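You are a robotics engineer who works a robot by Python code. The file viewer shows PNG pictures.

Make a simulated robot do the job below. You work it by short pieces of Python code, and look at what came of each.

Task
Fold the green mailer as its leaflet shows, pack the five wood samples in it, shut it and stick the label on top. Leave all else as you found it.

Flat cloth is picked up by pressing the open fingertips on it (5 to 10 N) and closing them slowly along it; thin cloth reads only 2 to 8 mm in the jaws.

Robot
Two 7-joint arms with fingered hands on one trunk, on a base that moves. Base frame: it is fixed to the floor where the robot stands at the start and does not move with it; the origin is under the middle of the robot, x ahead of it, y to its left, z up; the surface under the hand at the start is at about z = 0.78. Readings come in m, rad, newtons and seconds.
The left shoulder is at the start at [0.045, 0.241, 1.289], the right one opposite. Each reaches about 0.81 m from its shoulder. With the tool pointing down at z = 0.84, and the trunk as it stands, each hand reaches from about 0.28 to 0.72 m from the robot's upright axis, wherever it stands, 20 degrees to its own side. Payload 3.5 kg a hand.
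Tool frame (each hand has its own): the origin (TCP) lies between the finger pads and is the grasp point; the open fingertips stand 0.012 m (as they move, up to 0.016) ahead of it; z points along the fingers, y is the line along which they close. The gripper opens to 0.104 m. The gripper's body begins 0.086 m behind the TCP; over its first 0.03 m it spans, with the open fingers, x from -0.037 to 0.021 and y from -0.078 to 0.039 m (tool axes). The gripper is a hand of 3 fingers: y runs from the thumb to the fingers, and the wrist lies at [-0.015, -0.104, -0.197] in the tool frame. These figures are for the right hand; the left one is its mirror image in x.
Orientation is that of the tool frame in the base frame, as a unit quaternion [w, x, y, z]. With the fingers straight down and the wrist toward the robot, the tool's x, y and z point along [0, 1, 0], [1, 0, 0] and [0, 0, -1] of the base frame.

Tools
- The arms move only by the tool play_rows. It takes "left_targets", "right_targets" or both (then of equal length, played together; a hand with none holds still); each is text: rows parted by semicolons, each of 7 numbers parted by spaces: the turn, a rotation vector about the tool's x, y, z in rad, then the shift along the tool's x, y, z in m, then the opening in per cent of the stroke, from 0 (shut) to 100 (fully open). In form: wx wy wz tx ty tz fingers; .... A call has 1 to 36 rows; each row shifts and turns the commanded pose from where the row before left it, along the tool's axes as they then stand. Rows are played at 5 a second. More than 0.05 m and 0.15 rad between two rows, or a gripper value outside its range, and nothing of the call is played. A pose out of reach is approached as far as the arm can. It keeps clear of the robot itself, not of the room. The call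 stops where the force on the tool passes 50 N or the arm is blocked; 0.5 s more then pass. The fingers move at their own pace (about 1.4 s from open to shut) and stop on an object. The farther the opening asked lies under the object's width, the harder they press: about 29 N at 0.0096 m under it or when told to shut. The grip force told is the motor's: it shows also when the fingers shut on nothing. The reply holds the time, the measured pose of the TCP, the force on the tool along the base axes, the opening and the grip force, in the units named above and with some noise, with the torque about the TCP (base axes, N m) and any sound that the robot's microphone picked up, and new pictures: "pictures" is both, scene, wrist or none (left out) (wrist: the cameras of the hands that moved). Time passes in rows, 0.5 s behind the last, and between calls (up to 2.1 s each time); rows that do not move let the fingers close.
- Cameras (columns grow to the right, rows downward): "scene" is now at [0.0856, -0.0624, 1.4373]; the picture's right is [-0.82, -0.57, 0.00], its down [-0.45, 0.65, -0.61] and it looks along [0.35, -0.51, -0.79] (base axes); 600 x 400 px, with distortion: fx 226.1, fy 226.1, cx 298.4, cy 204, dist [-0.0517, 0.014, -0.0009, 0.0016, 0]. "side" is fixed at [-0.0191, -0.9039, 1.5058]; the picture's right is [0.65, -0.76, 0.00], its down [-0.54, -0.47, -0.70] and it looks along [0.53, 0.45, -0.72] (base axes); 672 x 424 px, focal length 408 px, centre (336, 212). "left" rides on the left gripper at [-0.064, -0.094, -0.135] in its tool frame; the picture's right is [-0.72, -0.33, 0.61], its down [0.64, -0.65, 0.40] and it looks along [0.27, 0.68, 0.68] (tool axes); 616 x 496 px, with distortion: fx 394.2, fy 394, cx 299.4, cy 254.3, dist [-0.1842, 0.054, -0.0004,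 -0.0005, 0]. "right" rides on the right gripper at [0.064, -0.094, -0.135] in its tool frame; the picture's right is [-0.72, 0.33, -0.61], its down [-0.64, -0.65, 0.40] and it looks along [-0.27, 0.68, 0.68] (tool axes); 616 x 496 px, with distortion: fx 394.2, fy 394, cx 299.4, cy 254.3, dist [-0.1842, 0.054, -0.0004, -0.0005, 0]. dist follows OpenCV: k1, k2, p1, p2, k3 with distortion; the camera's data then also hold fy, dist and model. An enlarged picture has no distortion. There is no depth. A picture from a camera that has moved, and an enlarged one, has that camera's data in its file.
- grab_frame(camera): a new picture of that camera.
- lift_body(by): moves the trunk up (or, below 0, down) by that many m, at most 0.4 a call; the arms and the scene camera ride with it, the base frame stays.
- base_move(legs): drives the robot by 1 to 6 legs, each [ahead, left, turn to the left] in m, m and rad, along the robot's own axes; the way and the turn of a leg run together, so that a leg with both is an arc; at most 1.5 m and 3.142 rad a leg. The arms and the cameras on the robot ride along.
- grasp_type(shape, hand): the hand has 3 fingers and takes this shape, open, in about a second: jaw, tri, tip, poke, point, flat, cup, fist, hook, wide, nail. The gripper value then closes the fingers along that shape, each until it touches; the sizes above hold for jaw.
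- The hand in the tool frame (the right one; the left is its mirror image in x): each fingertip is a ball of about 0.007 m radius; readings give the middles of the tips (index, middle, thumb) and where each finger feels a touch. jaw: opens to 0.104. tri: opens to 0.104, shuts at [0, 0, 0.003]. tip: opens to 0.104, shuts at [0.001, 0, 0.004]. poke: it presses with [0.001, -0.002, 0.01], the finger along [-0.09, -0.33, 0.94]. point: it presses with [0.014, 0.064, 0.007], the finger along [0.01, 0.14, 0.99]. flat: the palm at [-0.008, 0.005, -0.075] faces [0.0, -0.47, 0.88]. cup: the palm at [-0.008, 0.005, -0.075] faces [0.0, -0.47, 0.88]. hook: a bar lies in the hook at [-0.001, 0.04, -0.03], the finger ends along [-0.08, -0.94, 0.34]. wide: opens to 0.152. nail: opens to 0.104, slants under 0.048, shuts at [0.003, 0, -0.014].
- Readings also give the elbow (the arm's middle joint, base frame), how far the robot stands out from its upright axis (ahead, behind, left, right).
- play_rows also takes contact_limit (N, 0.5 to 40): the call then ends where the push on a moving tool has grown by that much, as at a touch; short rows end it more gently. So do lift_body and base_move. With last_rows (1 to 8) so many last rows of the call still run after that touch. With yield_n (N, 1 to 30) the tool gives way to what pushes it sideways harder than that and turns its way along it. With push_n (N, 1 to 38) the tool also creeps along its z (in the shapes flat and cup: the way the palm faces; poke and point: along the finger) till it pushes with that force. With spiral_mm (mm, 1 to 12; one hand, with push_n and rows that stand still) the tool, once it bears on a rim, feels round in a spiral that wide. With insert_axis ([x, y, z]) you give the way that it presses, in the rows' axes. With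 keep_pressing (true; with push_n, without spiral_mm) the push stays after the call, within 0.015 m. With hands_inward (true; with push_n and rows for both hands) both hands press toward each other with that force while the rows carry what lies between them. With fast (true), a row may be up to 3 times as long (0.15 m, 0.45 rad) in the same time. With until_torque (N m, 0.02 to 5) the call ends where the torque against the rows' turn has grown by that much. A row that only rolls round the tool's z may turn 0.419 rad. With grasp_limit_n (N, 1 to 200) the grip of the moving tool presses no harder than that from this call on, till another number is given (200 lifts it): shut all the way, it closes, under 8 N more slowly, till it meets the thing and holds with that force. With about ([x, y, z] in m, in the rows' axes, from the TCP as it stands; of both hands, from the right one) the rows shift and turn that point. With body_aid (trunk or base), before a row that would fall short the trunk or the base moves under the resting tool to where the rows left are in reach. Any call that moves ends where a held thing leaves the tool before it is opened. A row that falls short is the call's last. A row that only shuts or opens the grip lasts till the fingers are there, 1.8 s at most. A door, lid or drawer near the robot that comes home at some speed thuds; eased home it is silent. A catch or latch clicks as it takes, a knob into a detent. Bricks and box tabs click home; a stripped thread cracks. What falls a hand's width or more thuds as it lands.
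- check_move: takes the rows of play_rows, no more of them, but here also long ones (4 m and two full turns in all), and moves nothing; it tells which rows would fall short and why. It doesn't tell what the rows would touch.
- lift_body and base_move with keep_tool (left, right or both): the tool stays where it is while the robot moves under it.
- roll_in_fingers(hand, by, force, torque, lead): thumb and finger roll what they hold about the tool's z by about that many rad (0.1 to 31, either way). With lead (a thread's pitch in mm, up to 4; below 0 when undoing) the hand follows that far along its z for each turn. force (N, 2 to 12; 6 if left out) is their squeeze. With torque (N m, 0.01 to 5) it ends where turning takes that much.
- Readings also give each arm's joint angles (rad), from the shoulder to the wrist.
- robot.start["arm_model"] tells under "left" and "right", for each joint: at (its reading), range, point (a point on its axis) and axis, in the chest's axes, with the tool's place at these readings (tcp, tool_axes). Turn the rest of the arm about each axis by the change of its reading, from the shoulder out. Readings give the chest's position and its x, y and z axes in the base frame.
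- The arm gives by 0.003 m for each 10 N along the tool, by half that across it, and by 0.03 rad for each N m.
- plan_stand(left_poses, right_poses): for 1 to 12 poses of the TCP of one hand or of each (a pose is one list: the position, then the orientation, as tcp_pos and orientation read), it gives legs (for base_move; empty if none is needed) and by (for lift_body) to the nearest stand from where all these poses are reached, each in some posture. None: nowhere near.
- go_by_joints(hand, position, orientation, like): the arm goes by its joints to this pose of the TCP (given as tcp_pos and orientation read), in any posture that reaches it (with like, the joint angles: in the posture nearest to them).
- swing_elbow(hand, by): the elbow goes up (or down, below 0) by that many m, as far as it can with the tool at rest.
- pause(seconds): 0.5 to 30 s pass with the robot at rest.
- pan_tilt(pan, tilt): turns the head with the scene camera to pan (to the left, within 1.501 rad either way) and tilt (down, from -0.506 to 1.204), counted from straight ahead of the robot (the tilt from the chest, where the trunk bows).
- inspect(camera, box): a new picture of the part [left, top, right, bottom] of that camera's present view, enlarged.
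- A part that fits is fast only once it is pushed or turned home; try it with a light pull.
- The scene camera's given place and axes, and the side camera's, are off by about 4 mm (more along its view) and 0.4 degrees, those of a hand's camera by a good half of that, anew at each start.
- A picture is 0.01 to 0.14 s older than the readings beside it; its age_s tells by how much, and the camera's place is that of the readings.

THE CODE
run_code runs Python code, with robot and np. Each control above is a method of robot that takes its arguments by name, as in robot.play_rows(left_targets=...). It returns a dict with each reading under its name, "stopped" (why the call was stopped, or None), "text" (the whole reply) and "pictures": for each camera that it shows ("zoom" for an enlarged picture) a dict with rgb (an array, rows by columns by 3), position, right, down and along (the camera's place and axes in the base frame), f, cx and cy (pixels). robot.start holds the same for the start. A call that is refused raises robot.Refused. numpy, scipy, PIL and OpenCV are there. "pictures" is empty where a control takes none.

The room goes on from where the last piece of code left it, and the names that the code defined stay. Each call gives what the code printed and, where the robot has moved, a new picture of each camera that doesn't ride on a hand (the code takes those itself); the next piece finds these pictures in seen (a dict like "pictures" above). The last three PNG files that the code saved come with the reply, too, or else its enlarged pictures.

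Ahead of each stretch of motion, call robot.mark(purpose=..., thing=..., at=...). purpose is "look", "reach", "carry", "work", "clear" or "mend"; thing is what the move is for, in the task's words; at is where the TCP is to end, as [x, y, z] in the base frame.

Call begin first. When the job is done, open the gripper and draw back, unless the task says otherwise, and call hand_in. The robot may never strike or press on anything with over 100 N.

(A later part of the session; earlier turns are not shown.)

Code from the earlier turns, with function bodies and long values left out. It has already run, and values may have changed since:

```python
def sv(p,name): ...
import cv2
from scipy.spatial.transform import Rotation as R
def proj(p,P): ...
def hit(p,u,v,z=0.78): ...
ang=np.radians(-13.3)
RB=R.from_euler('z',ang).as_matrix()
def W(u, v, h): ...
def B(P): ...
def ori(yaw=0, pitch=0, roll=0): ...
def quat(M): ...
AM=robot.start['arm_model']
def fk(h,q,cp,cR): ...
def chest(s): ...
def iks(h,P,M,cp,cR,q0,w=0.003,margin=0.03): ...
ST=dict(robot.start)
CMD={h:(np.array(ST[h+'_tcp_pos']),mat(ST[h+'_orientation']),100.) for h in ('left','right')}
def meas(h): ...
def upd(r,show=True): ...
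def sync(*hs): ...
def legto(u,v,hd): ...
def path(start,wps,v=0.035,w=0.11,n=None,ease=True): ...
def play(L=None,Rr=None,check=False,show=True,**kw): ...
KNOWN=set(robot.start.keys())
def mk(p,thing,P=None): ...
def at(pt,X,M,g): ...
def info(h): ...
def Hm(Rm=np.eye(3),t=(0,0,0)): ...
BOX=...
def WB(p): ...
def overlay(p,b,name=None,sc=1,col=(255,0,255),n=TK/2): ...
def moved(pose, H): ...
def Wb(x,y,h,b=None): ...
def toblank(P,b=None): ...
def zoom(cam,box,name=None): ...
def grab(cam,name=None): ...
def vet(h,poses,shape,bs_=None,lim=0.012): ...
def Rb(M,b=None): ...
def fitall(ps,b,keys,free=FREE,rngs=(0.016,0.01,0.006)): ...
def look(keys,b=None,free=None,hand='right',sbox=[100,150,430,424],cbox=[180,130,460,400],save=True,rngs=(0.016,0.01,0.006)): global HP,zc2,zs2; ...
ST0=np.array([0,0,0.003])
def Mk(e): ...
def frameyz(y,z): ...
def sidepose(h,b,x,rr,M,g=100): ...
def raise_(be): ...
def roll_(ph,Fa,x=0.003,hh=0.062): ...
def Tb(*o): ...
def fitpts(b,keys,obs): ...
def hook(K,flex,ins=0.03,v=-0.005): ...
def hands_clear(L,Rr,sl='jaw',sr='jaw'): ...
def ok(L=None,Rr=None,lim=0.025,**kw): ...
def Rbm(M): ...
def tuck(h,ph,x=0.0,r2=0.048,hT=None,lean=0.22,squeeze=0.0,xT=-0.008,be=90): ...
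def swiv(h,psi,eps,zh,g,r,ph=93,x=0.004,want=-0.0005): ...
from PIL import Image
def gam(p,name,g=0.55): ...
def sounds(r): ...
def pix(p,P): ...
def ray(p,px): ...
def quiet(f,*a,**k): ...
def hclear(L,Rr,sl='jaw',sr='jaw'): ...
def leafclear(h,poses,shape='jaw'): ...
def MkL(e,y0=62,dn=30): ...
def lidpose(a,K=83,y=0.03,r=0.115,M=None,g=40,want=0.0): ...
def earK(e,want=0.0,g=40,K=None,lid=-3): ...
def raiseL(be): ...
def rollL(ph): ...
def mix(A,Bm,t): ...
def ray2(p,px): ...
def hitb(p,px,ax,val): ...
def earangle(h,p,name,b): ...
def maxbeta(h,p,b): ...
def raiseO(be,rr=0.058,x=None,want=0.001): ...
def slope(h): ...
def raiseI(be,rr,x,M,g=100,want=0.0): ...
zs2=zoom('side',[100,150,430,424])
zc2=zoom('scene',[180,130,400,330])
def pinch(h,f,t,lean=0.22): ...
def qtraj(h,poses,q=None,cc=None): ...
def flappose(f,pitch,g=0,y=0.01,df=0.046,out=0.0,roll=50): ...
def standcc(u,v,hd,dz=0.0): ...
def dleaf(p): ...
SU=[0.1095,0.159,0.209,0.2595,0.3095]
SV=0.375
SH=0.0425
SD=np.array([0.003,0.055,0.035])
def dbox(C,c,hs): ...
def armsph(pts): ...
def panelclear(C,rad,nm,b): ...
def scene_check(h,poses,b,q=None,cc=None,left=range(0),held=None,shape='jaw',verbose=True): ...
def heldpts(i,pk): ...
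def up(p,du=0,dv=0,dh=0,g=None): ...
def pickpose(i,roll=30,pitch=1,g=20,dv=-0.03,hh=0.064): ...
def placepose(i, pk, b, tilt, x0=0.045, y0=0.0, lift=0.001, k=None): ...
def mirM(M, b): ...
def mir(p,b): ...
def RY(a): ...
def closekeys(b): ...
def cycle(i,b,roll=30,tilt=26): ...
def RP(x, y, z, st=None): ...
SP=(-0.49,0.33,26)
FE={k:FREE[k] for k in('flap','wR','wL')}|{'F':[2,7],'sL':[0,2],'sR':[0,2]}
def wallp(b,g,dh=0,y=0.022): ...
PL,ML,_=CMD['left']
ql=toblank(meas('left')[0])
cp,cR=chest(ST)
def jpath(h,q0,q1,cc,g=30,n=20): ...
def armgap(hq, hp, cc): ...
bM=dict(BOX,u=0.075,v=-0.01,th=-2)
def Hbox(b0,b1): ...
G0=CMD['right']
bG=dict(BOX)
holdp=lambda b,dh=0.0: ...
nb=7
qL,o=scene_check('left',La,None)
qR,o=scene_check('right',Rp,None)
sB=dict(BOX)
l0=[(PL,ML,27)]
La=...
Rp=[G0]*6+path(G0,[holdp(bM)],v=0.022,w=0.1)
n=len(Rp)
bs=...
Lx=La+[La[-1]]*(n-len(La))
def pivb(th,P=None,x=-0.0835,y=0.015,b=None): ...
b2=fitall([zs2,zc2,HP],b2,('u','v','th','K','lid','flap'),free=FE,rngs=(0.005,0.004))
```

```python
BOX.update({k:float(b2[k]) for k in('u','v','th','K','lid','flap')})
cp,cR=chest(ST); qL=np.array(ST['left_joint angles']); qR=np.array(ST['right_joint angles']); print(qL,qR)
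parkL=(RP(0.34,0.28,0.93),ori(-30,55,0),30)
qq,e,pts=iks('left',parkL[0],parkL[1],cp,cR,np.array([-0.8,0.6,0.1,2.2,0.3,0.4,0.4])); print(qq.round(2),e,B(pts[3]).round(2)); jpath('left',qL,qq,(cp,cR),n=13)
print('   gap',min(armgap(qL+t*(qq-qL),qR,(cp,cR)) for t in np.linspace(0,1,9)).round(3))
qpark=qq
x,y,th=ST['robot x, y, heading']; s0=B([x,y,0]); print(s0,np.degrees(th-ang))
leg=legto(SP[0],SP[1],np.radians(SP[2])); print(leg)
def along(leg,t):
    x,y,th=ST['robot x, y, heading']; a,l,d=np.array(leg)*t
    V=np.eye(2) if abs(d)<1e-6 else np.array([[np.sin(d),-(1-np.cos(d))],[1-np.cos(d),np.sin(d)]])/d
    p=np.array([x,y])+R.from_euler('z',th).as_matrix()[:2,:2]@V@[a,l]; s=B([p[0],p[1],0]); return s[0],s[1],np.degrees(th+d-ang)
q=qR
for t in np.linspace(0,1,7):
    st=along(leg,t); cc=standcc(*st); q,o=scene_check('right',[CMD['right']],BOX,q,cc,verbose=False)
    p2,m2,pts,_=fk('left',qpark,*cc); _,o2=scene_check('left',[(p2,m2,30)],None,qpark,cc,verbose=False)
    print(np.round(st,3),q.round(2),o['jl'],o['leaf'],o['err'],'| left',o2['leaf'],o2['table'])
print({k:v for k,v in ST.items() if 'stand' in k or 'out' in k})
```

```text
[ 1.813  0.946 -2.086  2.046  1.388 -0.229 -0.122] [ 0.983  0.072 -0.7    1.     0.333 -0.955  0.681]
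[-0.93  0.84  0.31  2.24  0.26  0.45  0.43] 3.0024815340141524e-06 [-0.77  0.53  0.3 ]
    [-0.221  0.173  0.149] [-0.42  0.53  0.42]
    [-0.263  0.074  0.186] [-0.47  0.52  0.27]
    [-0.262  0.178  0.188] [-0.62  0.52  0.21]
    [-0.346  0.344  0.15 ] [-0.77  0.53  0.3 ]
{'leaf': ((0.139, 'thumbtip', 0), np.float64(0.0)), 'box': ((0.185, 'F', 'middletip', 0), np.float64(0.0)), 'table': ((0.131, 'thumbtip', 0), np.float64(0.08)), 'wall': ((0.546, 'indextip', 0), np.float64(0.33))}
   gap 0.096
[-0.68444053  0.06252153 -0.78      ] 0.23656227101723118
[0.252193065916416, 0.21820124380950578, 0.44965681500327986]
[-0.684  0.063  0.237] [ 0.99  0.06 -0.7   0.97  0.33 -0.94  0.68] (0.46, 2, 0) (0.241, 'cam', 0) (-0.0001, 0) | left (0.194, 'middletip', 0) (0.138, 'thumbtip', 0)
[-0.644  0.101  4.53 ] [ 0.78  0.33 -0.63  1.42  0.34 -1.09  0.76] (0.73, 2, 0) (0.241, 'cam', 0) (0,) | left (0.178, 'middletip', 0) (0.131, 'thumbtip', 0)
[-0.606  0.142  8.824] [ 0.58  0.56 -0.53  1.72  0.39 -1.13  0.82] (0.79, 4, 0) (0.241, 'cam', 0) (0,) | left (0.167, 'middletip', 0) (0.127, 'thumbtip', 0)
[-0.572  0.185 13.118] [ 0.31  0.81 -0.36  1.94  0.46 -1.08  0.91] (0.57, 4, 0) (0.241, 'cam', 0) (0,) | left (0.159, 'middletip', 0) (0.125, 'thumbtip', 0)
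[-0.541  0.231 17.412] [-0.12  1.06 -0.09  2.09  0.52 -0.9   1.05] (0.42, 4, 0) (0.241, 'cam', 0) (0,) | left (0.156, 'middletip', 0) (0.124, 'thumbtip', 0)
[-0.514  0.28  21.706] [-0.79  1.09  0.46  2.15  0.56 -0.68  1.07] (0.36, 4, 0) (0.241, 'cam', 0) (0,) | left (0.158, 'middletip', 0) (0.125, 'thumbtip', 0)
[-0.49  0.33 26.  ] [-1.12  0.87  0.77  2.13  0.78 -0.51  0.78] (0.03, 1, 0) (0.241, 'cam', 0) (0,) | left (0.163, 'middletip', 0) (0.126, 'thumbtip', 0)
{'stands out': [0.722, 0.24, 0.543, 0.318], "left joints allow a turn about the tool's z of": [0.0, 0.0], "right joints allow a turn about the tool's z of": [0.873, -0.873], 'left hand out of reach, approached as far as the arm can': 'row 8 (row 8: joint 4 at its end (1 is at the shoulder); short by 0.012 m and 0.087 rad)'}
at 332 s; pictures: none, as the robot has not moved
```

```python
def trail(b,Ps,com=(0.022,0.0),c=0.11):
    # free pivot at the pinch: box pose along a list of TCP places
    pv=toblank(Ps[0],b)[:2]; th=np.radians(b['th']); r0=np.array(com)-pv; out=[b]
    for a,e in zip(Ps[:-1],Ps[1:]):
        d=(B(e)-B(a))[:2]
        for k in range(10):
            r=R.from_euler('z',th).as_matrix()[:2,:2]@r0; th-=(r[0]*d[1]-r[1]*d[0])/10/(r@r+c*c)
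        out.append(pivb(np.degrees(th),e,pv[0],pv[1],b))
    return out
print('model of the last push:',trail(dict(BOX,u=-0.113,v=0.008,th=5.3),[p[0] for p in Rp])[-1]['th'])
G1=CMD['right']; P1=B(G1[0]); hh=P1[2]
def hp_(u,v,yaw): return (W(u,v,hh),RB@R.from_euler('z',yaw+2,degrees=True).as_matrix()@RB.T@G1[1],0)
for wps in([(0.03,0.075,-22),(0.096,0.098,-42)],[(0.01,0.07,-20),(0.04,0.115,-34),(0.096,0.12,-42)]):
    Rq=path(G1,[hp_(*w) for w in wps],v=0.018,w=0.09); tr=trail(BOX,[G1[0]]+[p[0] for p in Rq]); print(len(Rq),[round(t['th']) for t in tr],{k:round(tr[-1][k],3) for k in 'uv'})
Rq=path(G1,[hp_(0.03,0.075,-22),hp_(0.096,0.098,-42)],v=0.018,w=0.09)
bP=dict(BOX,u=0.15,v=0.03,th=-40)
for f in(1.0,0.6,0.45):
    q=qR
    for t in np.linspace(0,f,10): cc=standcc(*along(leg,t)); q,o=scene_check('right',[G1],None,q,cc,verbose=False)
    print('split',f,q.round(2)); q,o=scene_check('right',Rq,None,q,cc)
    for t in np.linspace(f,1,10): cc=standcc(*along(leg,t)); q,o=scene_check('right',[Rq[-1]],None,q,cc,verbose=False)
    pk,w=cycle(0,bP); q,o=scene_check('right',path(Rq[-1],[wallp(bP,25,0.06),up(pk,dv=-0.04,dh=0.05),pk]),None,q,cc)
    for i in(0,4):
        pk,w=cycle(i,bP); P_=[pk]+path(up(pk,g=0),w,v=0.04,w=0.14,ease=False); scene_check('right',P_,bP,q,cc,left=range(i+1,5),held=[heldpts(i,pk)]*len(P_))
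```

```text
model of the last push: 5.039906994283152
12 [10, 9, 6, 2, -2, -6, -9, -11, -13, -16, -19, -21, -21] {'u': np.float64(0.166), 'v': np.float64(0.056)}
14 [10, 9, 7, 3, -1, -5, -9, -13, -17, -21, -23, -25, -28, -29, -30] {'u': np.float64(0.159), 'v': np.float64(0.068)}
split 1.0 [-1.12  0.87  0.77  2.13  0.78 -0.52  0.78]
  {'leaf': (0.116, 'cam', 8), 'box': (9,), 'wall': (0.278, 'index', 11), 'rack': (0.196, 'thumbtip', 11), 'table': (0.044, 'middletip', 0), 'jl': (0.06, 1, 0), 'err': (-0.0001, 11), 'step': (-0.13, 2)} q [-0.04  0.7   0.07  2.08  0.05 -1.5   1.45] elb [-0.25 -0.04  0.19]
  {'leaf': (0.028, 'cam', 11), 'box': (9,), 'wall': (0.25, 'middle', 11), 'rack': (0.027, 'middletip', 14), 'table': (0.051, 'middletip', 14), 'jl': (0.31, 4, 3), 'err': (-0.0001, 0), 'step': (-0.08, 2)} q [ 0.32  0.55 -0.26  1.88  0.38 -1.09  1.04] elb [-0.19  0.04  0.17]
  {'leaf': (0.029, 'cam', 1), 'box': (0.009, 'iL', 'held', 8), 'wall': (0.176, 'held', 10), 'rack': (0.008, 'middle', 0), 'table': (0.043, 'thumbtip', 12), 'jl': (0.28, 4, 6), 'err': (-0.0001, 0), 'step': (-0.19, 12)} q [-0.25  0.45  0.46  1.83 -0.23 -0.6   1.34] elb [-0.33 -0.02  0.16]
  {'leaf': (0.075, 'fore', 0), 'box': (0.008, 'pL', 'held', 9), 'wall': (0.05, 'middle', 0), 'rack': (0.027, 'middletip', 0), 'table': (0.051, 'middletip', 0), 'jl': (0.44, 4, 10), 'err': (-0.0002, 1), 'step': (-0.26, 3)} q [-0.36  0.54  0.4   1.98 -0.28 -0.73  1.52] elb [-0.34 -0.05  0.18]
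split 0.6 [ 0.08  0.95 -0.21  2.04  0.5  -0.99  0.97]
  {'leaf': (0.116, 'cam', 8), 'box': (9,), 'wall': (0.203, 'fore', 0), 'rack': (0.196, 'thumbtip', 11), 'table': (0.044, 'middletip', 0), 'jl': (0.46, 4, 1), 'err': (-0.0001, 0), 'step': (-0.09, 2)} q [ 0.63  0.32 -0.45  1.57 -0.17 -1.53  1.41] elb [-0.25 -0.04  0.18]
  {'leaf': (0.028, 'cam', 11), 'box': (9,), 'wall': (0.25, 'middle', 11), 'rack': (0.027, 'middletip', 14), 'table': (0.051, 'middletip', 14), 'jl': (0.31, 4, 3), 'err': (-0.0001, 0), 'step': (-0.08, 2)} q [ 0.33  0.57 -0.29  1.88  0.39 -1.07  1.07] elb [-0.19  0.03  0.17]
  {'leaf': (0.029, 'cam', 1), 'box': (0.009, 'iL', 'held', 8), 'wall': (0.176, 'held', 10), 'rack': (0.008, 'middle', 0), 'table': (0.043, 'thumbtip', 12), 'jl': (0.28, 4, 6), 'err': (-0.0001, 0), 'step': (-0.19, 12)} q [-0.26  0.48  0.44  1.83 -0.25 -0.61  1.4 ] elb [-0.33 -0.03  0.17]
  {'leaf': (0.077, 'fore', 0), 'box': (0.008, 'pL', 'held', 9), 'wall': (0.05, 'middle', 0), 'rack': (0.027, 'middletip', 0), 'table': (0.051, 'middletip', 0), 'jl': (0.44, 4, 10), 'err': (-0.0002, 1), 'step': (-0.26, 3)} q [-0.38  0.58  0.38  1.98 -0.31 -0.74  1.59] elb [-0.34 -0.06  0.19]
split 0.45 [ 0.4   0.73 -0.41  1.89  0.44 -1.11  0.87]
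  {'leaf': (0.116, 'cam', 8), 'box': (9,), 'wall': (0.212, 'fore', 0), 'rack': (0.196, 'thumbtip', 11), 'table': (0.044, 'middletip', 0), 'jl': (0.53, 2, 11), 'err': (-0.0001, 0), 'step': (-0.11, 9)} q [ 0.82  0.13 -0.53  1.25 -0.23 -1.43  1.43] elb [-0.26 -0.03  0.2 ]
  {'leaf': (0.028, 'cam', 11), 'box': (9,), 'wall': (0.25, 'middle', 11), 'rack': (0.027, 'middletip', 14), 'table': (0.051, 'middletip', 14), 'jl': (0.31, 4, 3), 'err': (-0.0001, 0), 'step': (-0.08, 2)} q [ 0.33  0.57 -0.28  1.88  0.39 -1.08  1.06] elb [-0.19  0.04  0.17]
  {'leaf': (0.029, 'cam', 1), 'box': (0.009, 'iL', 'held', 8), 'wall': (0.176, 'held', 10), 'rack': (0.008, 'middle', 0), 'table': (0.043, 'thumbtip', 12), 'jl': (0.28, 4, 6), 'err': (-0.0001, 0), 'step': (-0.19, 12)} q [-0.26  0.47  0.44  1.83 -0.24 -0.6   1.38] elb [-0.33 -0.03  0.16]
  {'leaf': (0.076, 'fore', 0), 'box': (0.008, 'pL', 'held', 9), 'wall': (0.05, 'middle', 0), 'rack': (0.027, 'middletip', 0), 'table': (0.051, 'middletip', 0), 'jl': (0.44, 4, 10), 'err': (-0.0002, 1), 'step': (-0.26, 3)} q [-0.38  0.57  0.39  1.98 -0.3  -0.74  1.57] elb [-0.34 -0.06  0.19]
at 332 s; pictures: none, as the robot has not moved
```

```python
p2=grab('scene'); gam(p2,'a.png',0.8)
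for px in[(128,345),(120,350),(365,317),(372,320)]: print(px,B(hit(p2,*px,z=0.0)).round(3))
for z in(0.1,0.2,0.3): print(z,[B(hit(p2,*px,z=z)).round(3).tolist() for px in[(297,368),(257,392),(338,388),(210,393)]])
print(robot.start['text'][:1500])
z1=zoom('side',[0,200,300,424]); gam(z1,'b.png',0.8)
```

```text
(128, 345) [-0.24   0.924 -0.78 ]
(120, 350) [-0.259  0.959 -0.78 ]
(365, 317) [-0.25  -0.362 -0.78 ]
(372, 320) [-0.271 -0.396 -0.78 ]
0.1 [[-0.445, 0.046, -0.68], [-0.512, 0.23, -0.68], [-0.542, -0.124, -0.68], [-0.492, 0.435, -0.68]]
0.2 [[-0.453, 0.046, -0.58], [-0.514, 0.216, -0.58], [-0.541, -0.11, -0.58], [-0.496, 0.404, -0.58]]
0.3 [[-0.46, 0.047, -0.48], [-0.516, 0.202, -0.48], [-0.541, -0.096, -0.48], [-0.5, 0.374, -0.48]]
clock: 0.0
left_tcp_pos: [0.4717, -0.0346, 1.0825]
left_orientation: [0.0, 0.707, 0.707, 0.0]
left_wrist_force: [-0.1, 1.2, 0.3]
left_torque: [0.05, 0.0, -0.04]
left_grip_width: 0.1038
left_gripper_force: 0.0
left_shape: jaw
left_fingertips: [[-0.006, 0.0586, 0.0035], [0.0108, 0.059, 0.0036], [0.0005, -0.0593, 0.0024]]
left_joint angles: [0.815, -0.222, -0.721, 1.765, -0.11, -1.984, 0.7]
left_elbow: [0.2575, 0.1557, 1.0892]
right_tcp_pos: [0.3279, -0.4755, 0.9426]
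right_orientation: [0.001, 0.707, 0.707, -0.001]
right_wrist_force: [0.2, 0.7, 0.1]
right_torque: [0.01, 0.03, -0.02]
right_grip_width: 0.1033
right_gripper_force: 0.0
right_shape: jaw
right_fingertips: [[0.0063, 0.058, 0.0023], [-0.0114, 0.0586, 0.0043], [-0.0004, -0.0589, 0.0017]]
right_joint angles: [-0.492, 0.723, 0.627, 2.094, 0.939, -1.155, -0.056]
right_elbow: [-0.0518, -0.4526, 1.0935]
trunk travel left (down, up): [-0.384, 0.37]
robot x, y, heading: [-0.0014, 0.0021, -0.001]
stands out: [0.548, 0.24, 0.304, 0.543]
chest position: [0.0254, -0.0, 1.2905]
chest axes: [[0.9975, 0.0, -0.0701], [0.0, 1.0, 0.0], [0.0701, 0.0, 0.9975]]
head pan, tilt: [-0.967, 0.909]
at 332 s; pictures: a.png, b.png
```

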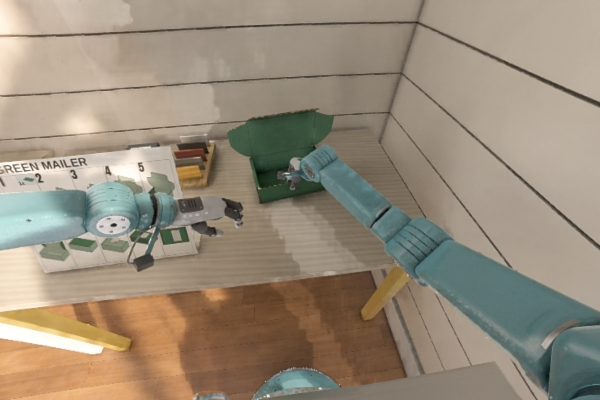

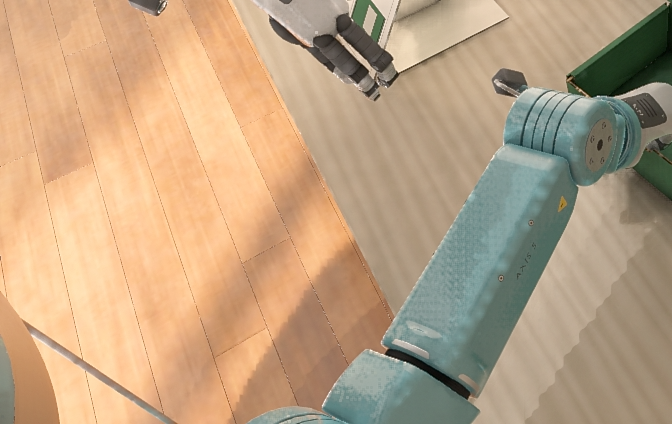

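```python
mk('clear','green mailer',parkL[0])
r=upd(robot.go_by_joints(hand='left',position=[float(x) for x in parkL[0]],orientation=[float(x) for x in quat(parkL[1])],like=[float(x) for x in qpark]))
print(ST['left_joint angles'],ST['stands out']); sync('left'); sounds(r)
qL=np.array(ST['left_joint angles']); good=not r['stopped']
for t in np.linspace(0,1,5):
    cc=standcc(*along(leg,t)); p2,m2,pts,_=fk('left',qL,*cc); _,o2=scene_check('left',[(p2,m2,30)],None,qL,cc,verbose=False); good&=min(o2['leaf'][0],o2['table'][0])>0.06
print(good)
if good:
    mk('carry','green mailer',CMD['right'][0]); r=upd(robot.base_move(legs=[legto(SP[0],SP[1],np.radians(SP[2]))],keep_tool='right')); print(r['text'][:2500])
    x,y,th=ST['robot x, y, heading']; print(B([x,y,0]),np.degrees(th-ang))
```

```text
t 337.4 stopped: None
left B [-0.347   0.3445  0.1499] F [-0.4  0.4 -0.2] w 0.029 gf 0.1 elb [-0.78  0.53  0.3 ]
right B [-0.0096  0.006   0.0578] F [-0.4  0.9  0.5] w 0.0011 gf 22.5 elb [-0.37 -0.18  0.23]
[-0.923, 0.834, 0.309, 2.239, 0.237, 0.449, 0.449] [0.722, 0.24, 0.544, 0.319]
[]
True
t 342.3 stopped: None
left B [-0.3068  0.5901  0.1495] F [ 0.1  0.  -0.4] w 0.029 gf 0.1 elb [-0.77  0.65  0.3 ]
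right B [-0.0075  0.0118  0.0576] F [-0.5 -0.1  0.8] w 0.0017 gf 22.2 elb [-0.33 -0.24  0.26]
clock: 342.3
left_tcp_pos: [0.1862, 0.0378, 0.9295]
left_orientation: [0.394, 0.754, 0.466, 0.242]
left_wrist_force: [0.1, 0.0, -0.4]
left_torque: [0.01, 0.0, 0.01]
left_grip_width: 0.029
left_gripper_force: 0.1
left_shape: jaw
left_fingertips: [[-0.0059, 0.0223, 0.0033], [0.0107, 0.0228, 0.0037], [0.0002, -0.0242, 0.0029]]
left_joint angles: [-0.92, 0.834, 0.305, 2.238, 0.236, 0.449, 0.447]
left_elbow: [-0.2541, 0.1994, 1.0756]
right_tcp_pos: [0.3444, -0.5938, 0.8376]
right_orientation: [-0.046, 0.779, 0.615, 0.117]
right_wrist_force: [-0.5, 0.0, 0.8]
right_torque: [-0.01, 0.0, -0.01]
right_grip_width: 0.0017
right_gripper_force: 22.2
right_shape: jaw
right_fingertips: [[0.0069, 0.0039, 0.0032], [-0.0101, 0.0043, 0.0014], [0.0019, -0.0079, 0.0017]]
right_touch: [[0.0068, 0.0001, 0.0034], [-0.0095, 0.0007, 0.0029], [0.0022, -0.0029, 0.0027]]
right_joint angles: [-0.019, 1.035, -0.168, 2.077, 0.503, -0.934, 1.044]
right_elbow: [-0.0303, -0.7594, 1.0351]
trunk travel left (down, up): [-0.294, 0.46]
robot x, y, heading: [-0.1344, -0.2699, 0.066]
stands out: [0.496, 0.24, 0.544, 0.575]
chest position: [-0.0875, -0.2633, 1.2003]
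chest axes: [[0.9893, 0.0631, -0.1317], [-0.0637, 0.998, 0.0003], [0.1315, 0.0081, 0.9913]]
head pan, tilt: [-0.122, 0.852]
cut short: leg 1
[-0.54798443  0.21685256 -0.78      ] 17.081521447863437
at 342 s; pictures: scene, side
```

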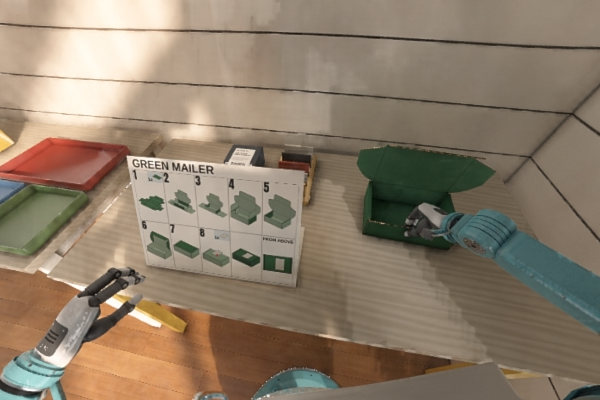

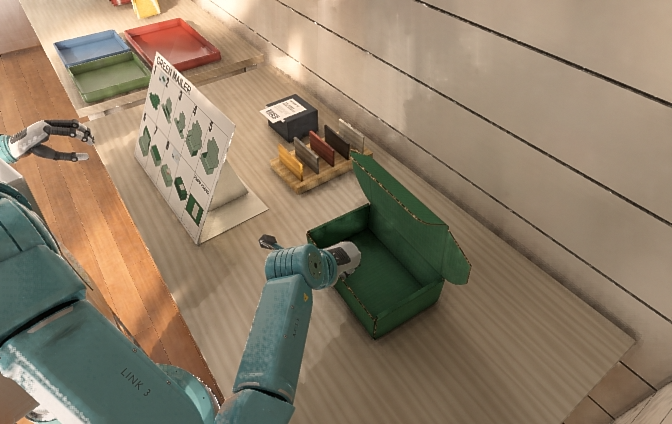

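```python
b2=look(('u','v','th','lid','flap'),b=pivb(-3),free=FE,hand='right',cbox=[330,110,540,270],sbox=[230,110,530,364],rngs=(0.016,0.01,0.006,0.004),save=False)
BOX.update({k:float(b2[k]) for k in('u','v','th','lid','flap')}); print(toblank(meas('right')[0]))
overlay(HP,BOX,'b.png')
z1=zoom('scene',[120,150,220,290]); z2=zoom('scene',[210,160,310,295]); sv(z1,'a.png'); sv(z2,'c.png')
cc=chest(ST); qR=np.array(ST['right_joint angles'])
for i in range(5):
    pk,w=cycle(i,bP); q,e,_=iks('right',pk[0],pk[1],*cc,np.array([0.6,0.3,-0.4,1.5,0.3,-1.0,1.0])); P_=[pk]+path(up(pk,g=0),w,v=0.04,w=0.14,ease=False); print(i,q.round(2),round(e,4)); scene_check('right',P_,bP,q,cc,left=range(i+1,5),held=[heldpts(i,pk)]*len(P_))
```

```text
{'u': 0.071, 'v': -0.0027, 'th': -3.4184, 'lid': 14.4731, 'flap': 43.0867} n 100 rms mm 0.71
[-0.07920918  0.00975911  0.0576    ]
0 [ 0.81  0.11 -0.52  1.22  0.26 -0.96  0.95] 0.0
  {'leaf': (0.029, 'cam', 1), 'box': (0.009, 'iL', 'held', 8), 'wall': (0.176, 'held', 10), 'rack': (0.008, 'middle', 0), 'table': (0.043, 'thumbtip', 12), 'jl': (0.51, 2, 0), 'err': (-0.0001, 12), 'step': (-0.16, 12)} q [ 0.28  0.47 -0.16  1.6  -0.5  -0.83  1.57] elb [-0.31 -0.1   0.15]
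1 [ 0.98  0.06 -0.51  0.87  0.36 -0.81  0.83] 0.0
  {'leaf': (0.063, 'fore', 0), 'box': (0.008, 'pL', 'held', 8), 'wall': (0.179, 'held', 10), 'rack': (0.008, 'middle', 0), 'table': (0.049, 'thumbtip', 12), 'jl': (0.47, 2, 0), 'err': (-0.0001, 2), 'step': (-0.19, 3)} q [ 0.28  0.49 -0.19  1.63 -0.49 -0.87  1.59] elb [-0.31 -0.1   0.16]
2 [ 1.33  0.05 -1.42  0.33  1.3  -0.45  0.78] 0.0163
  {'leaf': (0.063, 'fore', 0), 'box': (0.009, 'iL', 'held', 8), 'wall': (0.15, 'middle', 0), 'rack': (0.009, 'middle', 0), 'table': (0.051, 'middletip', 0), 'jl': (0.3, 4, 0), 'err': (-0.0182, 0), 'step': (-0.5, 3)} q [ 1.43  0.96 -2.07  1.67 -0.11 -1.23  2.7 ] elb [-0.17 -0.16  0.35]
3 [ 1.33  0.09 -1.54  0.38  1.35 -0.4   0.85] 0.0679
  {'leaf': (0.082, 'fore', 0), 'box': (0.009, 'iL', 'held', 9), 'wall': (0.1, 'middle', 0), 'rack': (0.008, 'middle', 0), 'table': (0.051, 'middletip', 0), 'jl': (0.29, 7, 12), 'err': (-0.0634, 1), 'step': (-0.63, 4)} q [ 1.48  0.95 -2.13  1.71 -0.09 -1.26  2.72] elb [-0.17 -0.16  0.36]
4 [ 1.38  0.11 -1.65  0.36  1.38 -0.33  0.93] 0.094
  {'leaf': (0.094, 'fore', 0), 'box': (-0.006, 'flap', 'fore', 9), 'wall': (0.05, 'middle', 0), 'rack': (0.027, 'middletip', 0), 'table': (-0.008, 'fore', 12), 'jl': (0.03, 3, 11), 'err': (-0.1693, 11), 'step': (-0.72, 12)} q [ 1.03  0.1  -2.54  0.06  0.38 -0.84  2.96] elb [-0.2   0.06  0.21]
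at 342 s; pictures: b.png, a.png, c.png
```

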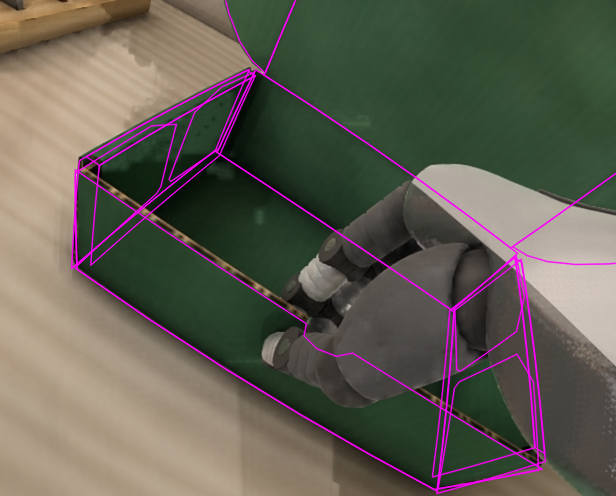

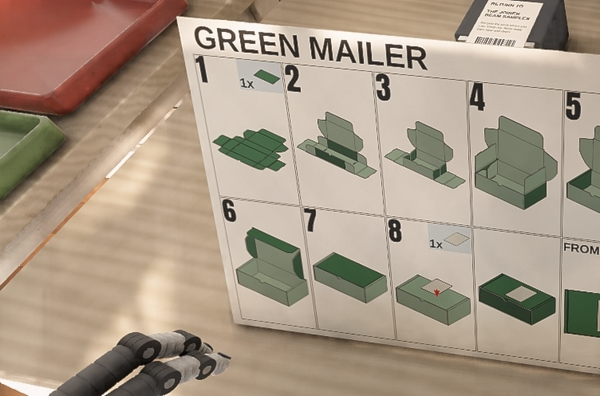

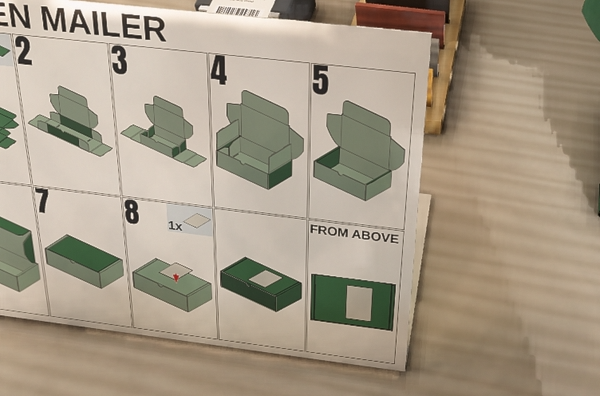

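```python
Pm,Mm=meas('right'); print(B(CMD['right'][0]),B(Pm),np.degrees(R.from_matrix(Mm.T@CMD['right'][1]).as_rotvec()).round(1), np.degrees(R.from_matrix(RB.T@Mm@CMD['right'][1].T@RB).as_rotvec()).round(1))
CMD['right']=(Pm,Mm,0); sync('left'); G1=CMD['right']; hh=B(Pm)[2]
yaw0=-2+np.degrees(R.from_matrix(RB.T@Mm@Rp[-1][1].T@RB).as_rotvec())[2]; print('hand yaw',yaw0)
def hp_(u,v,yaw): return (W(u,v,hh),RB@R.from_euler('z',yaw-yaw0,degrees=True).as_matrix()@RB.T@G1[1],0)
Rq=path(G1,[hp_(0.03,0.07,-24),hp_(0.094,0.094,-42)],v=0.015,w=0.07); tr=trail(BOX,[G1[0]]+[p[0] for p in Rq]); print(len(Rq),[round(t['th']) for t in tr])
q,o=scene_check('right',Rq,None)
if ok(None,Rq):
    mk('carry','green mailer',Rq[-1][0]); r=play(None,Rq); sounds(r); info('right')
    b2=look(('u','v','th','lid','flap'),b=pivb(-38,x=-0.080,y=0.01),free=FE,hand='right',cbox=[290,90,500,260],sbox=[230,90,530,330],rngs=(0.02,0.012,0.006,0.004))
```

```text
[-0.0073708   0.00711931  0.0579038 ] [-0.00751328  0.01178773  0.0576    ] [0.  0.1 0.5] [-0.2 -0.1  0.5]
hand yaw -1.4923247474624683
14 [-3, -4, -6, -9, -12, -15, -17, -20, -22, -24, -27, -30, -33, -35, -36]
  {'leaf': (0.118, 'cam', 10), 'box': (9,), 'wall': (0.199, 'fore', 0), 'rack': (0.198, 'cam', 13), 'table': (0.044, 'middletip', 0), 'jl': (0.42, 4, 2), 'err': (-0.0001, 0), 'step': (-0.09, 2)} q [ 0.58  0.4  -0.44  1.65 -0.13 -1.55  1.44] elb [-0.24 -0.05  0.17]
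right sim err 0.000 leaf (0.116, 'fore', 13) wall (0.195, 'upper', 0) table (0.098, 'upper', 9) jlim (0.42, 4, 2) elbow [-0.24 -0.05  0.17] q [ 0.58  0.4  -0.44  1.65 -0.13 -1.55  1.44]
14 rows: every row is in reach 
t 345.3 stopped: None
left B [-0.3066  0.5905  0.1493] F [ 0.9 -0.5  0.7] w 0.029 gf 0.0 elb [-0.77  0.65  0.3 ]
right B [0.0926 0.094  0.0587] F [0.4 0.4 0.8] w 0.0018 gf 21.9 elb [-0.25 -0.05  0.17]
>> ['right_touch: [[0.0063, -0.0009, 0.0034], [-0.0115, 0.0015, 0.0033], [-0.0014, -0.0027, 0.0022]]', "right joints allow a turn about the tool's z of: [2.094, -1.571]"]
[]
tips [[0.1005, 0.097, 0.0575], [0.0911, 0.0821, 0.0537], [0.0874, 0.0979, 0.057]] tool [[0.0069, 0.0039, 0.0032], [-0.011, 0.0064, 0.0029], [-0.0007, -0.0065, 0.0011]] T [-0.04  0.04 -0.04]
{'u': 0.1525, 'v': 0.0417, 'th': -33.5046, 'lid': 13.7628, 'flap': 48.3844} n 91 rms mm 0.63
at 345 s; pictures: scene, side, a.png, b.png, c.png
```

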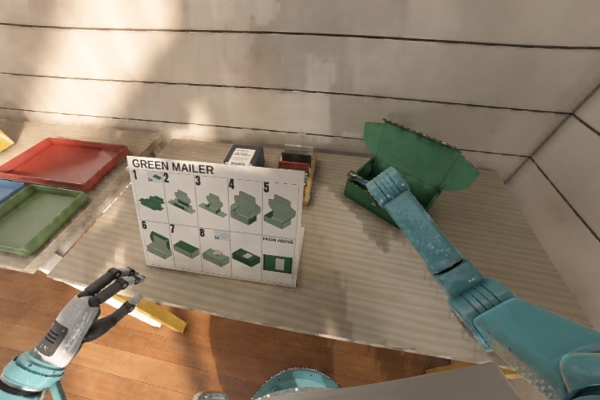

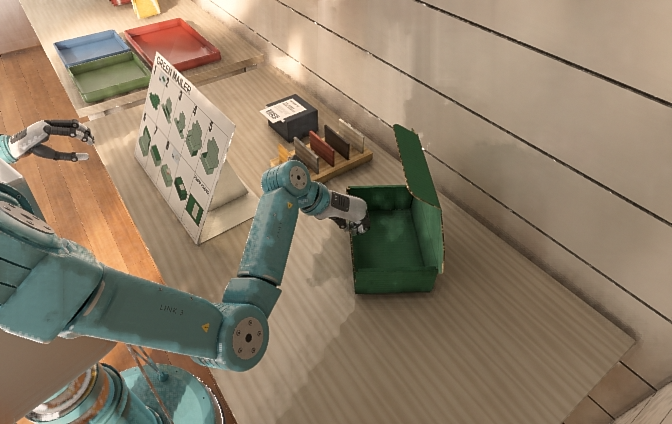

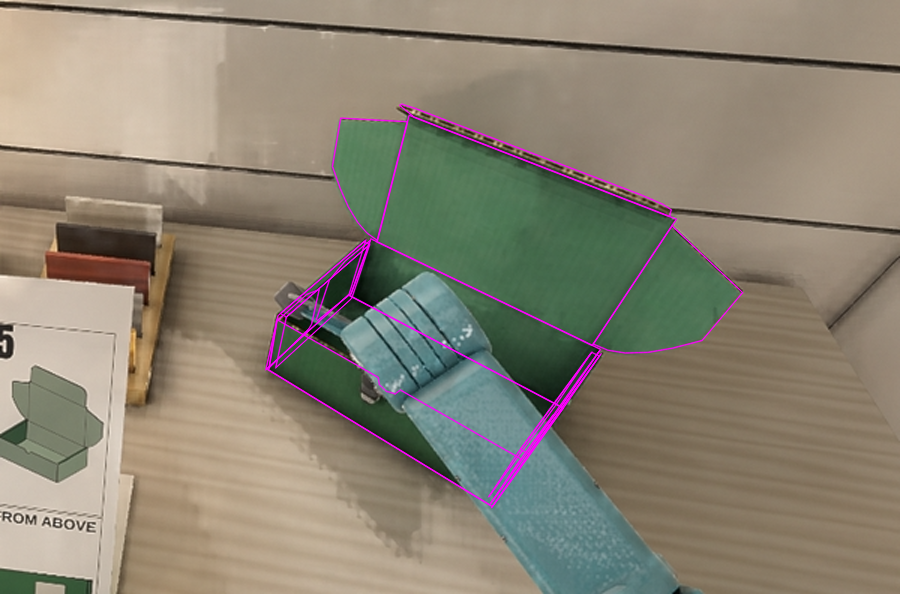

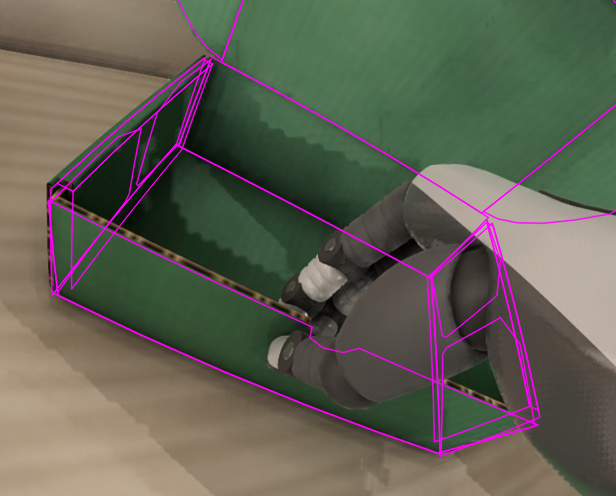

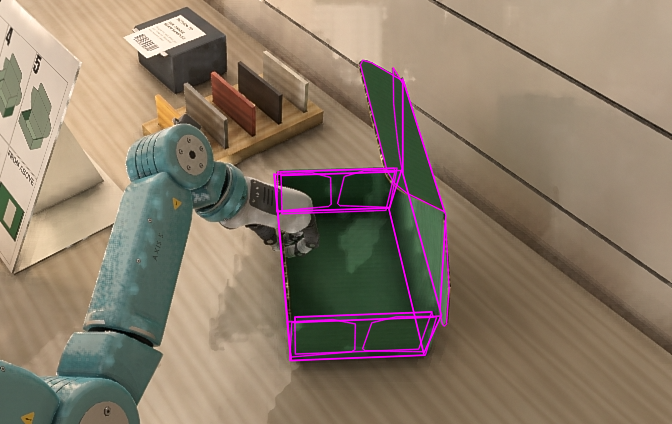

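```python
BOX.update({k:float(b2[k]) for k in('u','v','th','lid','flap')})
print(SH,SD)
def cycle(i,b,roll=30,tilt=26):
    pk=pickpose(i,roll); gk=up(pk,g=0); x0=0.045-0.005*i
    pl=placepose(i,gk,b,tilt,x0); ab=placepose(i,gk,b,tilt*0.8,x0=0.018,y0=0.025,lift=0.093-0.006*i)
    a1=up(gk,dh=0.024); a2=up(gk,dv=-0.035,du=-0.004*i,dh=0.058)
    mid=(0.5*(a2[0]+ab[0])+RB@[-0.015,0,0.024],mix(gk[1],ab[1],0.5),0)
    return pk,[a1,a2,mid,ab,pl]
cc=standcc(*SP)
for i in range(5):
    pk,w=cycle(i,BOX); q,e,_=iks('right',pk[0],pk[1],*cc,np.array([0.4,0.5,-0.3,1.8,0.38,-1.08,1.05])); P_=[pk]+path(up(pk,g=0),w,v=0.03,w=0.12,ease=False); print(i,q.round(2),round(e,4),len(P_)); scene_check('right',P_,BOX,q,cc,left=range(i+1,5),held=[heldpts(i,pk)]*len(P_))
leg=legto(SP[0],SP[1],np.radians(SP[2])); print(leg)
def ride(p,t=1.0,inv=False):
    s0=along(leg,0); s1=along(leg,t); H=lambda s: Hm(R.from_euler('z',s[2],degrees=True).as_matrix(),(s[0],s[1],0)); D=H(s1)@np.linalg.inv(H(s0))
    return moved(p,np.linalg.inv(D) if inv else D)
pre=at(ST0,W(0.122,0.30,0.128),ori(-6,2,27),20); p0=ride(pre,inv=True); print(B(p0[0]))
G2=CMD['right']; o1=[(G2[0],G2[1],24)]
Ro=o1+path(o1[-1],[up(o1[-1],du=-0.003,dv=0.002,dh=0.04),p0],v=0.025,w=0.1); print(len(Ro)); vet('right',Ro[1:],'jaw'); q,o=scene_check('right',Ro,None)
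for t in np.linspace(0,1,5): scene_check('right',[ride(p0,t)],BOX,q,standcc(*along(leg,t)),left=range(5))
```

```text
0.0425 [0.003 0.055 0.035]
0 [ 0.33  0.56 -0.27  1.88  0.39 -1.08  1.05] 0.0 17
  {'leaf': (0.028, 'cam', 2), 'box': (0.015, 'F', 'cuff', 16), 'wall': (0.179, 'held', 16), 'rack': (0.008, 'middle', 0), 'table': (0.043, 'thumbtip', 16), 'jl': (0.27, 4, 7), 'err': (0,), 'step': (-0.14, 16)} q [-0.25  0.48  0.46  1.8  -0.05 -0.5   1.18] elb [-0.33 -0.03  0.17]
1 [ 0.47  0.55 -0.29  1.67  0.47 -1.02  0.96] 0.0 16
  {'leaf': (0.064, 'fore', 1), 'box': (0.019, 'iL', 'held', 10), 'wall': (0.184, 'held', 14), 'rack': (0.008, 'middle', 0), 'table': (0.049, 'thumbtip', 15), 'jl': (0.35, 4, 8), 'err': (0,), 'step': (-0.15, 15)} q [-0.27  0.49  0.47  1.83 -0.06 -0.53  1.2 ] elb [-0.33 -0.03  0.17]
2 [ 0.62  0.53 -0.32  1.43  0.55 -0.95  0.84] 0.0 16
  {'leaf': (0.09, 'fore', 1), 'box': (0.019, 'pL', 'held', 10), 'wall': (0.15, 'middle', 0), 'rack': (0.009, 'middle', 0), 'table': (0.051, 'middletip', 0), 'jl': (0.4, 4, 9), 'err': (0,), 'step': (-0.15, 15)} q [-0.29  0.5   0.46  1.87 -0.07 -0.55  1.23] elb [-0.33 -0.03  0.17]
3 [ 0.8   0.48 -0.36  1.12  0.65 -0.86  0.69] 0.0 17
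  {'leaf': (0.101, 'fore', 0), 'box': (0.02, 'flap', 'palmtip', 12), 'wall': (0.1, 'middle', 0), 'rack': (0.008, 'middle', 0), 'table': (0.051, 'middletip', 0), 'jl': (0.42, 4, 12), 'err': (0,), 'step': (-0.14, 4)} q [-0.31  0.51  0.46  1.9  -0.09 -0.57  1.27] elb [-0.34 -0.04  0.18]
4 [ 1.05  0.39 -0.38  0.64  0.79 -0.72  0.41] 0.0 17
  {'leaf': (0.076, 'fore', 0), 'box': (0.015, 'flap', 'palmtip', 9), 'wall': (0.05, 'middle', 0), 'rack': (0.027, 'middletip', 0), 'table': (0.051, 'middletip', 0), 'jl': (0.42, 4, 13), 'err': (-0.0001, 1), 'step': (-0.19, 4)} q [-0.35  0.54  0.45  1.94 -0.12 -0.6   1.34] elb [-0.34 -0.05  0.18]
[0.09551633331157335, 0.08400543093043786, 0.15465681500327985]
[0.05174762 0.09166803 0.13067139]
11
 vet right {'F': (0.0047, 'thumbtip', 1)}
  {'leaf': (0.109, 'cam', 3), 'box': (9,), 'wall': (0.276, 'index', 0), 'rack': (0.191, 'thumbtip', 0), 'table': (0.045, 'middletip', 0), 'jl': (0.34, 6, 3), 'err': (-0.0001, 10), 'step': (-0.1, 7)} q [ 0.35  0.64 -0.14  2.03  0.42 -1.32  1.1 ] elb [-0.29 -0.13  0.18]
  {'leaf': (0.166, 'cam', 0), 'box': (0.038, 'F', 'middletip', 0), 'wall': (0.294, 'fore', 0), 'rack': (0.227, 'indextip', 0), 'table': (0.115, 'middletip', 0), 'jl': (0.48, 4, 0), 'err': (-0.0001, 0), 'step': (0,)} q [ 0.36  0.63 -0.16  2.03  0.4  -1.32  1.1 ] elb [-0.28 -0.14  0.18]
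  {'leaf': (0.12, 'cam', 0), 'box': (0.041, 'F', 'middletip', 0), 'wall': (0.291, 'index', 0), 'rack': (0.176, 'indextip', 0), 'table': (0.115, 'middletip', 0), 'jl': (0.48, 4, 0), 'err': (-0.0001, 0), 'step': (0,)} q [ 0.36  0.63 -0.16  2.03  0.4  -1.32  1.1 ] elb [-0.25 -0.1   0.18]
  {'leaf': (0.077, 'cam', 0), 'box': (0.047, 'F', 'middletip', 0), 'wall': (0.272, 'index', 0), 'rack': (0.126, 'indextip', 0), 'table': (0.115, 'middletip', 0), 'jl': (0.48, 4, 0), 'err': (-0.0001, 0), 'step': (0,)} q [ 0.36  0.63 -0.16  2.03  0.4  -1.32  1.1 ] elb [-0.23 -0.06  0.18]
  {'leaf': (0.044, 'cam', 0), 'box': (0.061, 'F', 'middletip', 0), 'wall': (0.255, 'index', 0), 'rack': (0.08, 'thumbtip', 0), 'table': (0.115, 'middletip', 0), 'jl': (0.48, 4, 0), 'err': (-0.0001, 0), 'step': (0,)} q [ 0.36  0.63 -0.16  2.03  0.4  -1.32  1.1 ] elb [-0.2  -0.02  0.18]
  {'leaf': (0.04, 'cam', 0), 'box': (0.1, 'F', 'middle', 0), 'wall': (0.24, 'index', 0), 'rack': (0.045, 'thumbtip', 0), 'table': (0.115, 'middletip', 0), 'jl': (0.48, 4, 0), 'err': (-0.0001, 0), 'step': (0,)} q [ 0.36  0.63 -0.16  2.03  0.4  -1.32  1.1 ] elb [-0.18  0.02  0.18]
at 345 s; pictures: none, as the robot has not moved
```

```python
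def drawpts(p,polys,name,sc=1,col=(255,0,255)):
    im=cv2.resize(p['rgb'],None,fx=sc,fy=sc,interpolation=cv2.INTER_CUBIC).copy()
    for poly in polys:
        pts=[np.array(a)+t*(np.array(c)-np.array(a)) for a,c in zip(poly,poly[1:]+poly[:1]) for t in np.linspace(0,1,6)]
        uv=(proj(p,np.array([WB(x) for x in pts]))+0.5)*sc-0.5
        if np.abs(uv).max()<5000: cv2.polylines(im,[(uv*16).astype(np.int32)],True,col,1,cv2.LINE_AA,4)
    Image.fromarray(im).save(name)
leafp=[[(-0.19,0.30,0),(-0.043,0.30,0.264),(-0.043,0.735,0.264),(-0.19,0.735,0)]]
samp=lambda ii: [[(SU[i]+s*0.003,SV-0.055,0.0775),(SU[i]+s*0.003,SV+0.055,0.0775),(SU[i]+s*0.003,SV+0.055,0.024),(SU[i]+s*0.003,SV-0.055,0.024)] for i in ii for s in(-1,1)]
z1=zoom('side',[170,70,390,250]); z2=zoom('scene',[230,125,350,215])
drawpts(z1,leafp+samp(range(5)),'a.png',1.4); drawpts(z2,leafp+samp(range(5)),'b.png',1.4)
```

```text
at 345 s; pictures: a.png, b.png
```

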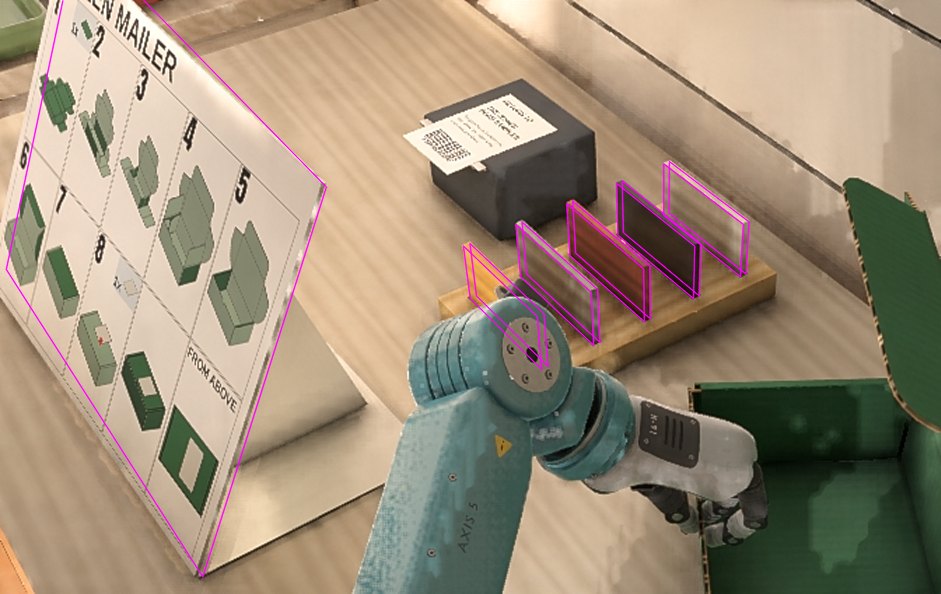

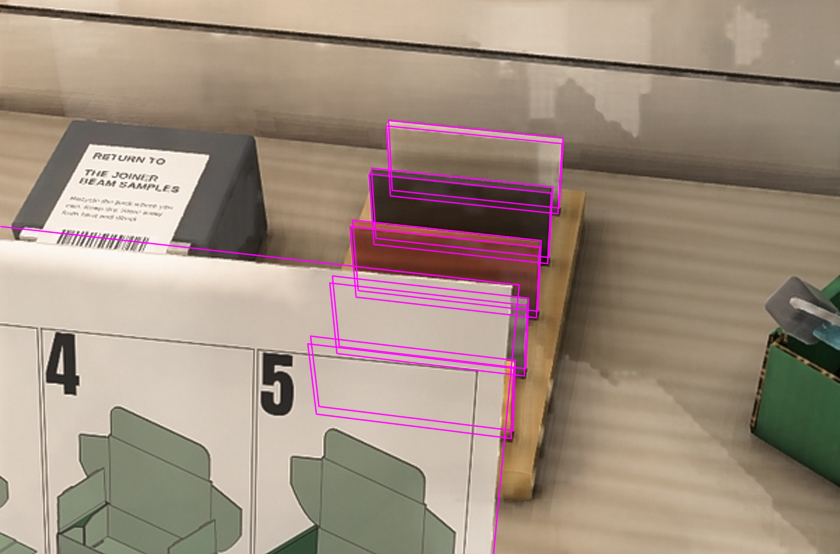

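```python
if ok(None,Ro):
    mk('clear','green mailer',Ro[-1][0]); r=play(None,Ro); sounds(r)
    if not r['stopped']:
        mk('reach','wood samples',pre[0]); r=upd(robot.base_move(legs=[leg])); print([l for l in r['text'].split('\n') if l.split(':')[0] not in KNOWN])
        x,y,th=ST['robot x, y, heading']; print(B([x,y,0]),np.degrees(th-ang)); sync('left','right')
        b2=look(('u','v','th','lid','flap'),free=FE,hand='right',cbox=[330,110,560,290],sbox=[230,90,530,330],rngs=(0.012,0.006,0.004),save=False)
        drawpts(HP,samp(range(5)),'a.png',1.6); overlay(zs2,b2,'b.png')
```

```text
right sim err 0.000 leaf (0.113, 'cam', 3) wall (0.288, 'palm', 0) table (0.1, 'upper', 0) jlim (0.34, 6, 3) elbow [-0.29 -0.13  0.18] q [ 0.35  0.64 -0.14  2.03  0.42 -1.32  1.1 ]
11 rows: every row is in reach 
t 348.8 stopped: None
left B [-0.3066  0.5904  0.1494] F [ 0.4 -0.  -0.5] w 0.029 gf 0.1 elb [-0.77  0.64  0.3 ]
right B [0.0515 0.092  0.1322] F [-0.3  0.  -0.4] w 0.0201 gf 0.1 elb [-0.28 -0.14  0.19]
>> ["right joints allow a turn about the tool's z of: [0.873, -3.84]"]
[]
t 350.5 stopped: None
left B [-0.3095  0.7343  0.1501] F [0.5 0.7 0.3] w 0.029 gf 0.1 elb [-0.78  0.72  0.3 ]
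right B [0.1204 0.3004 0.132 ] F [ 1.  -0.7 -0.7] w 0.0201 gf 0.0 elb [-0.17  0.02  0.19]
[]
[-0.49413658  0.33202941 -0.78      ] 25.962367272391194
{'u': 0.1553, 'v': 0.04, 'th': -33.5998, 'lid': 15.0831, 'flap': 47.2973} n 70 rms mm 1.05
at 351 s; pictures: scene, side, a.png, b.png
```

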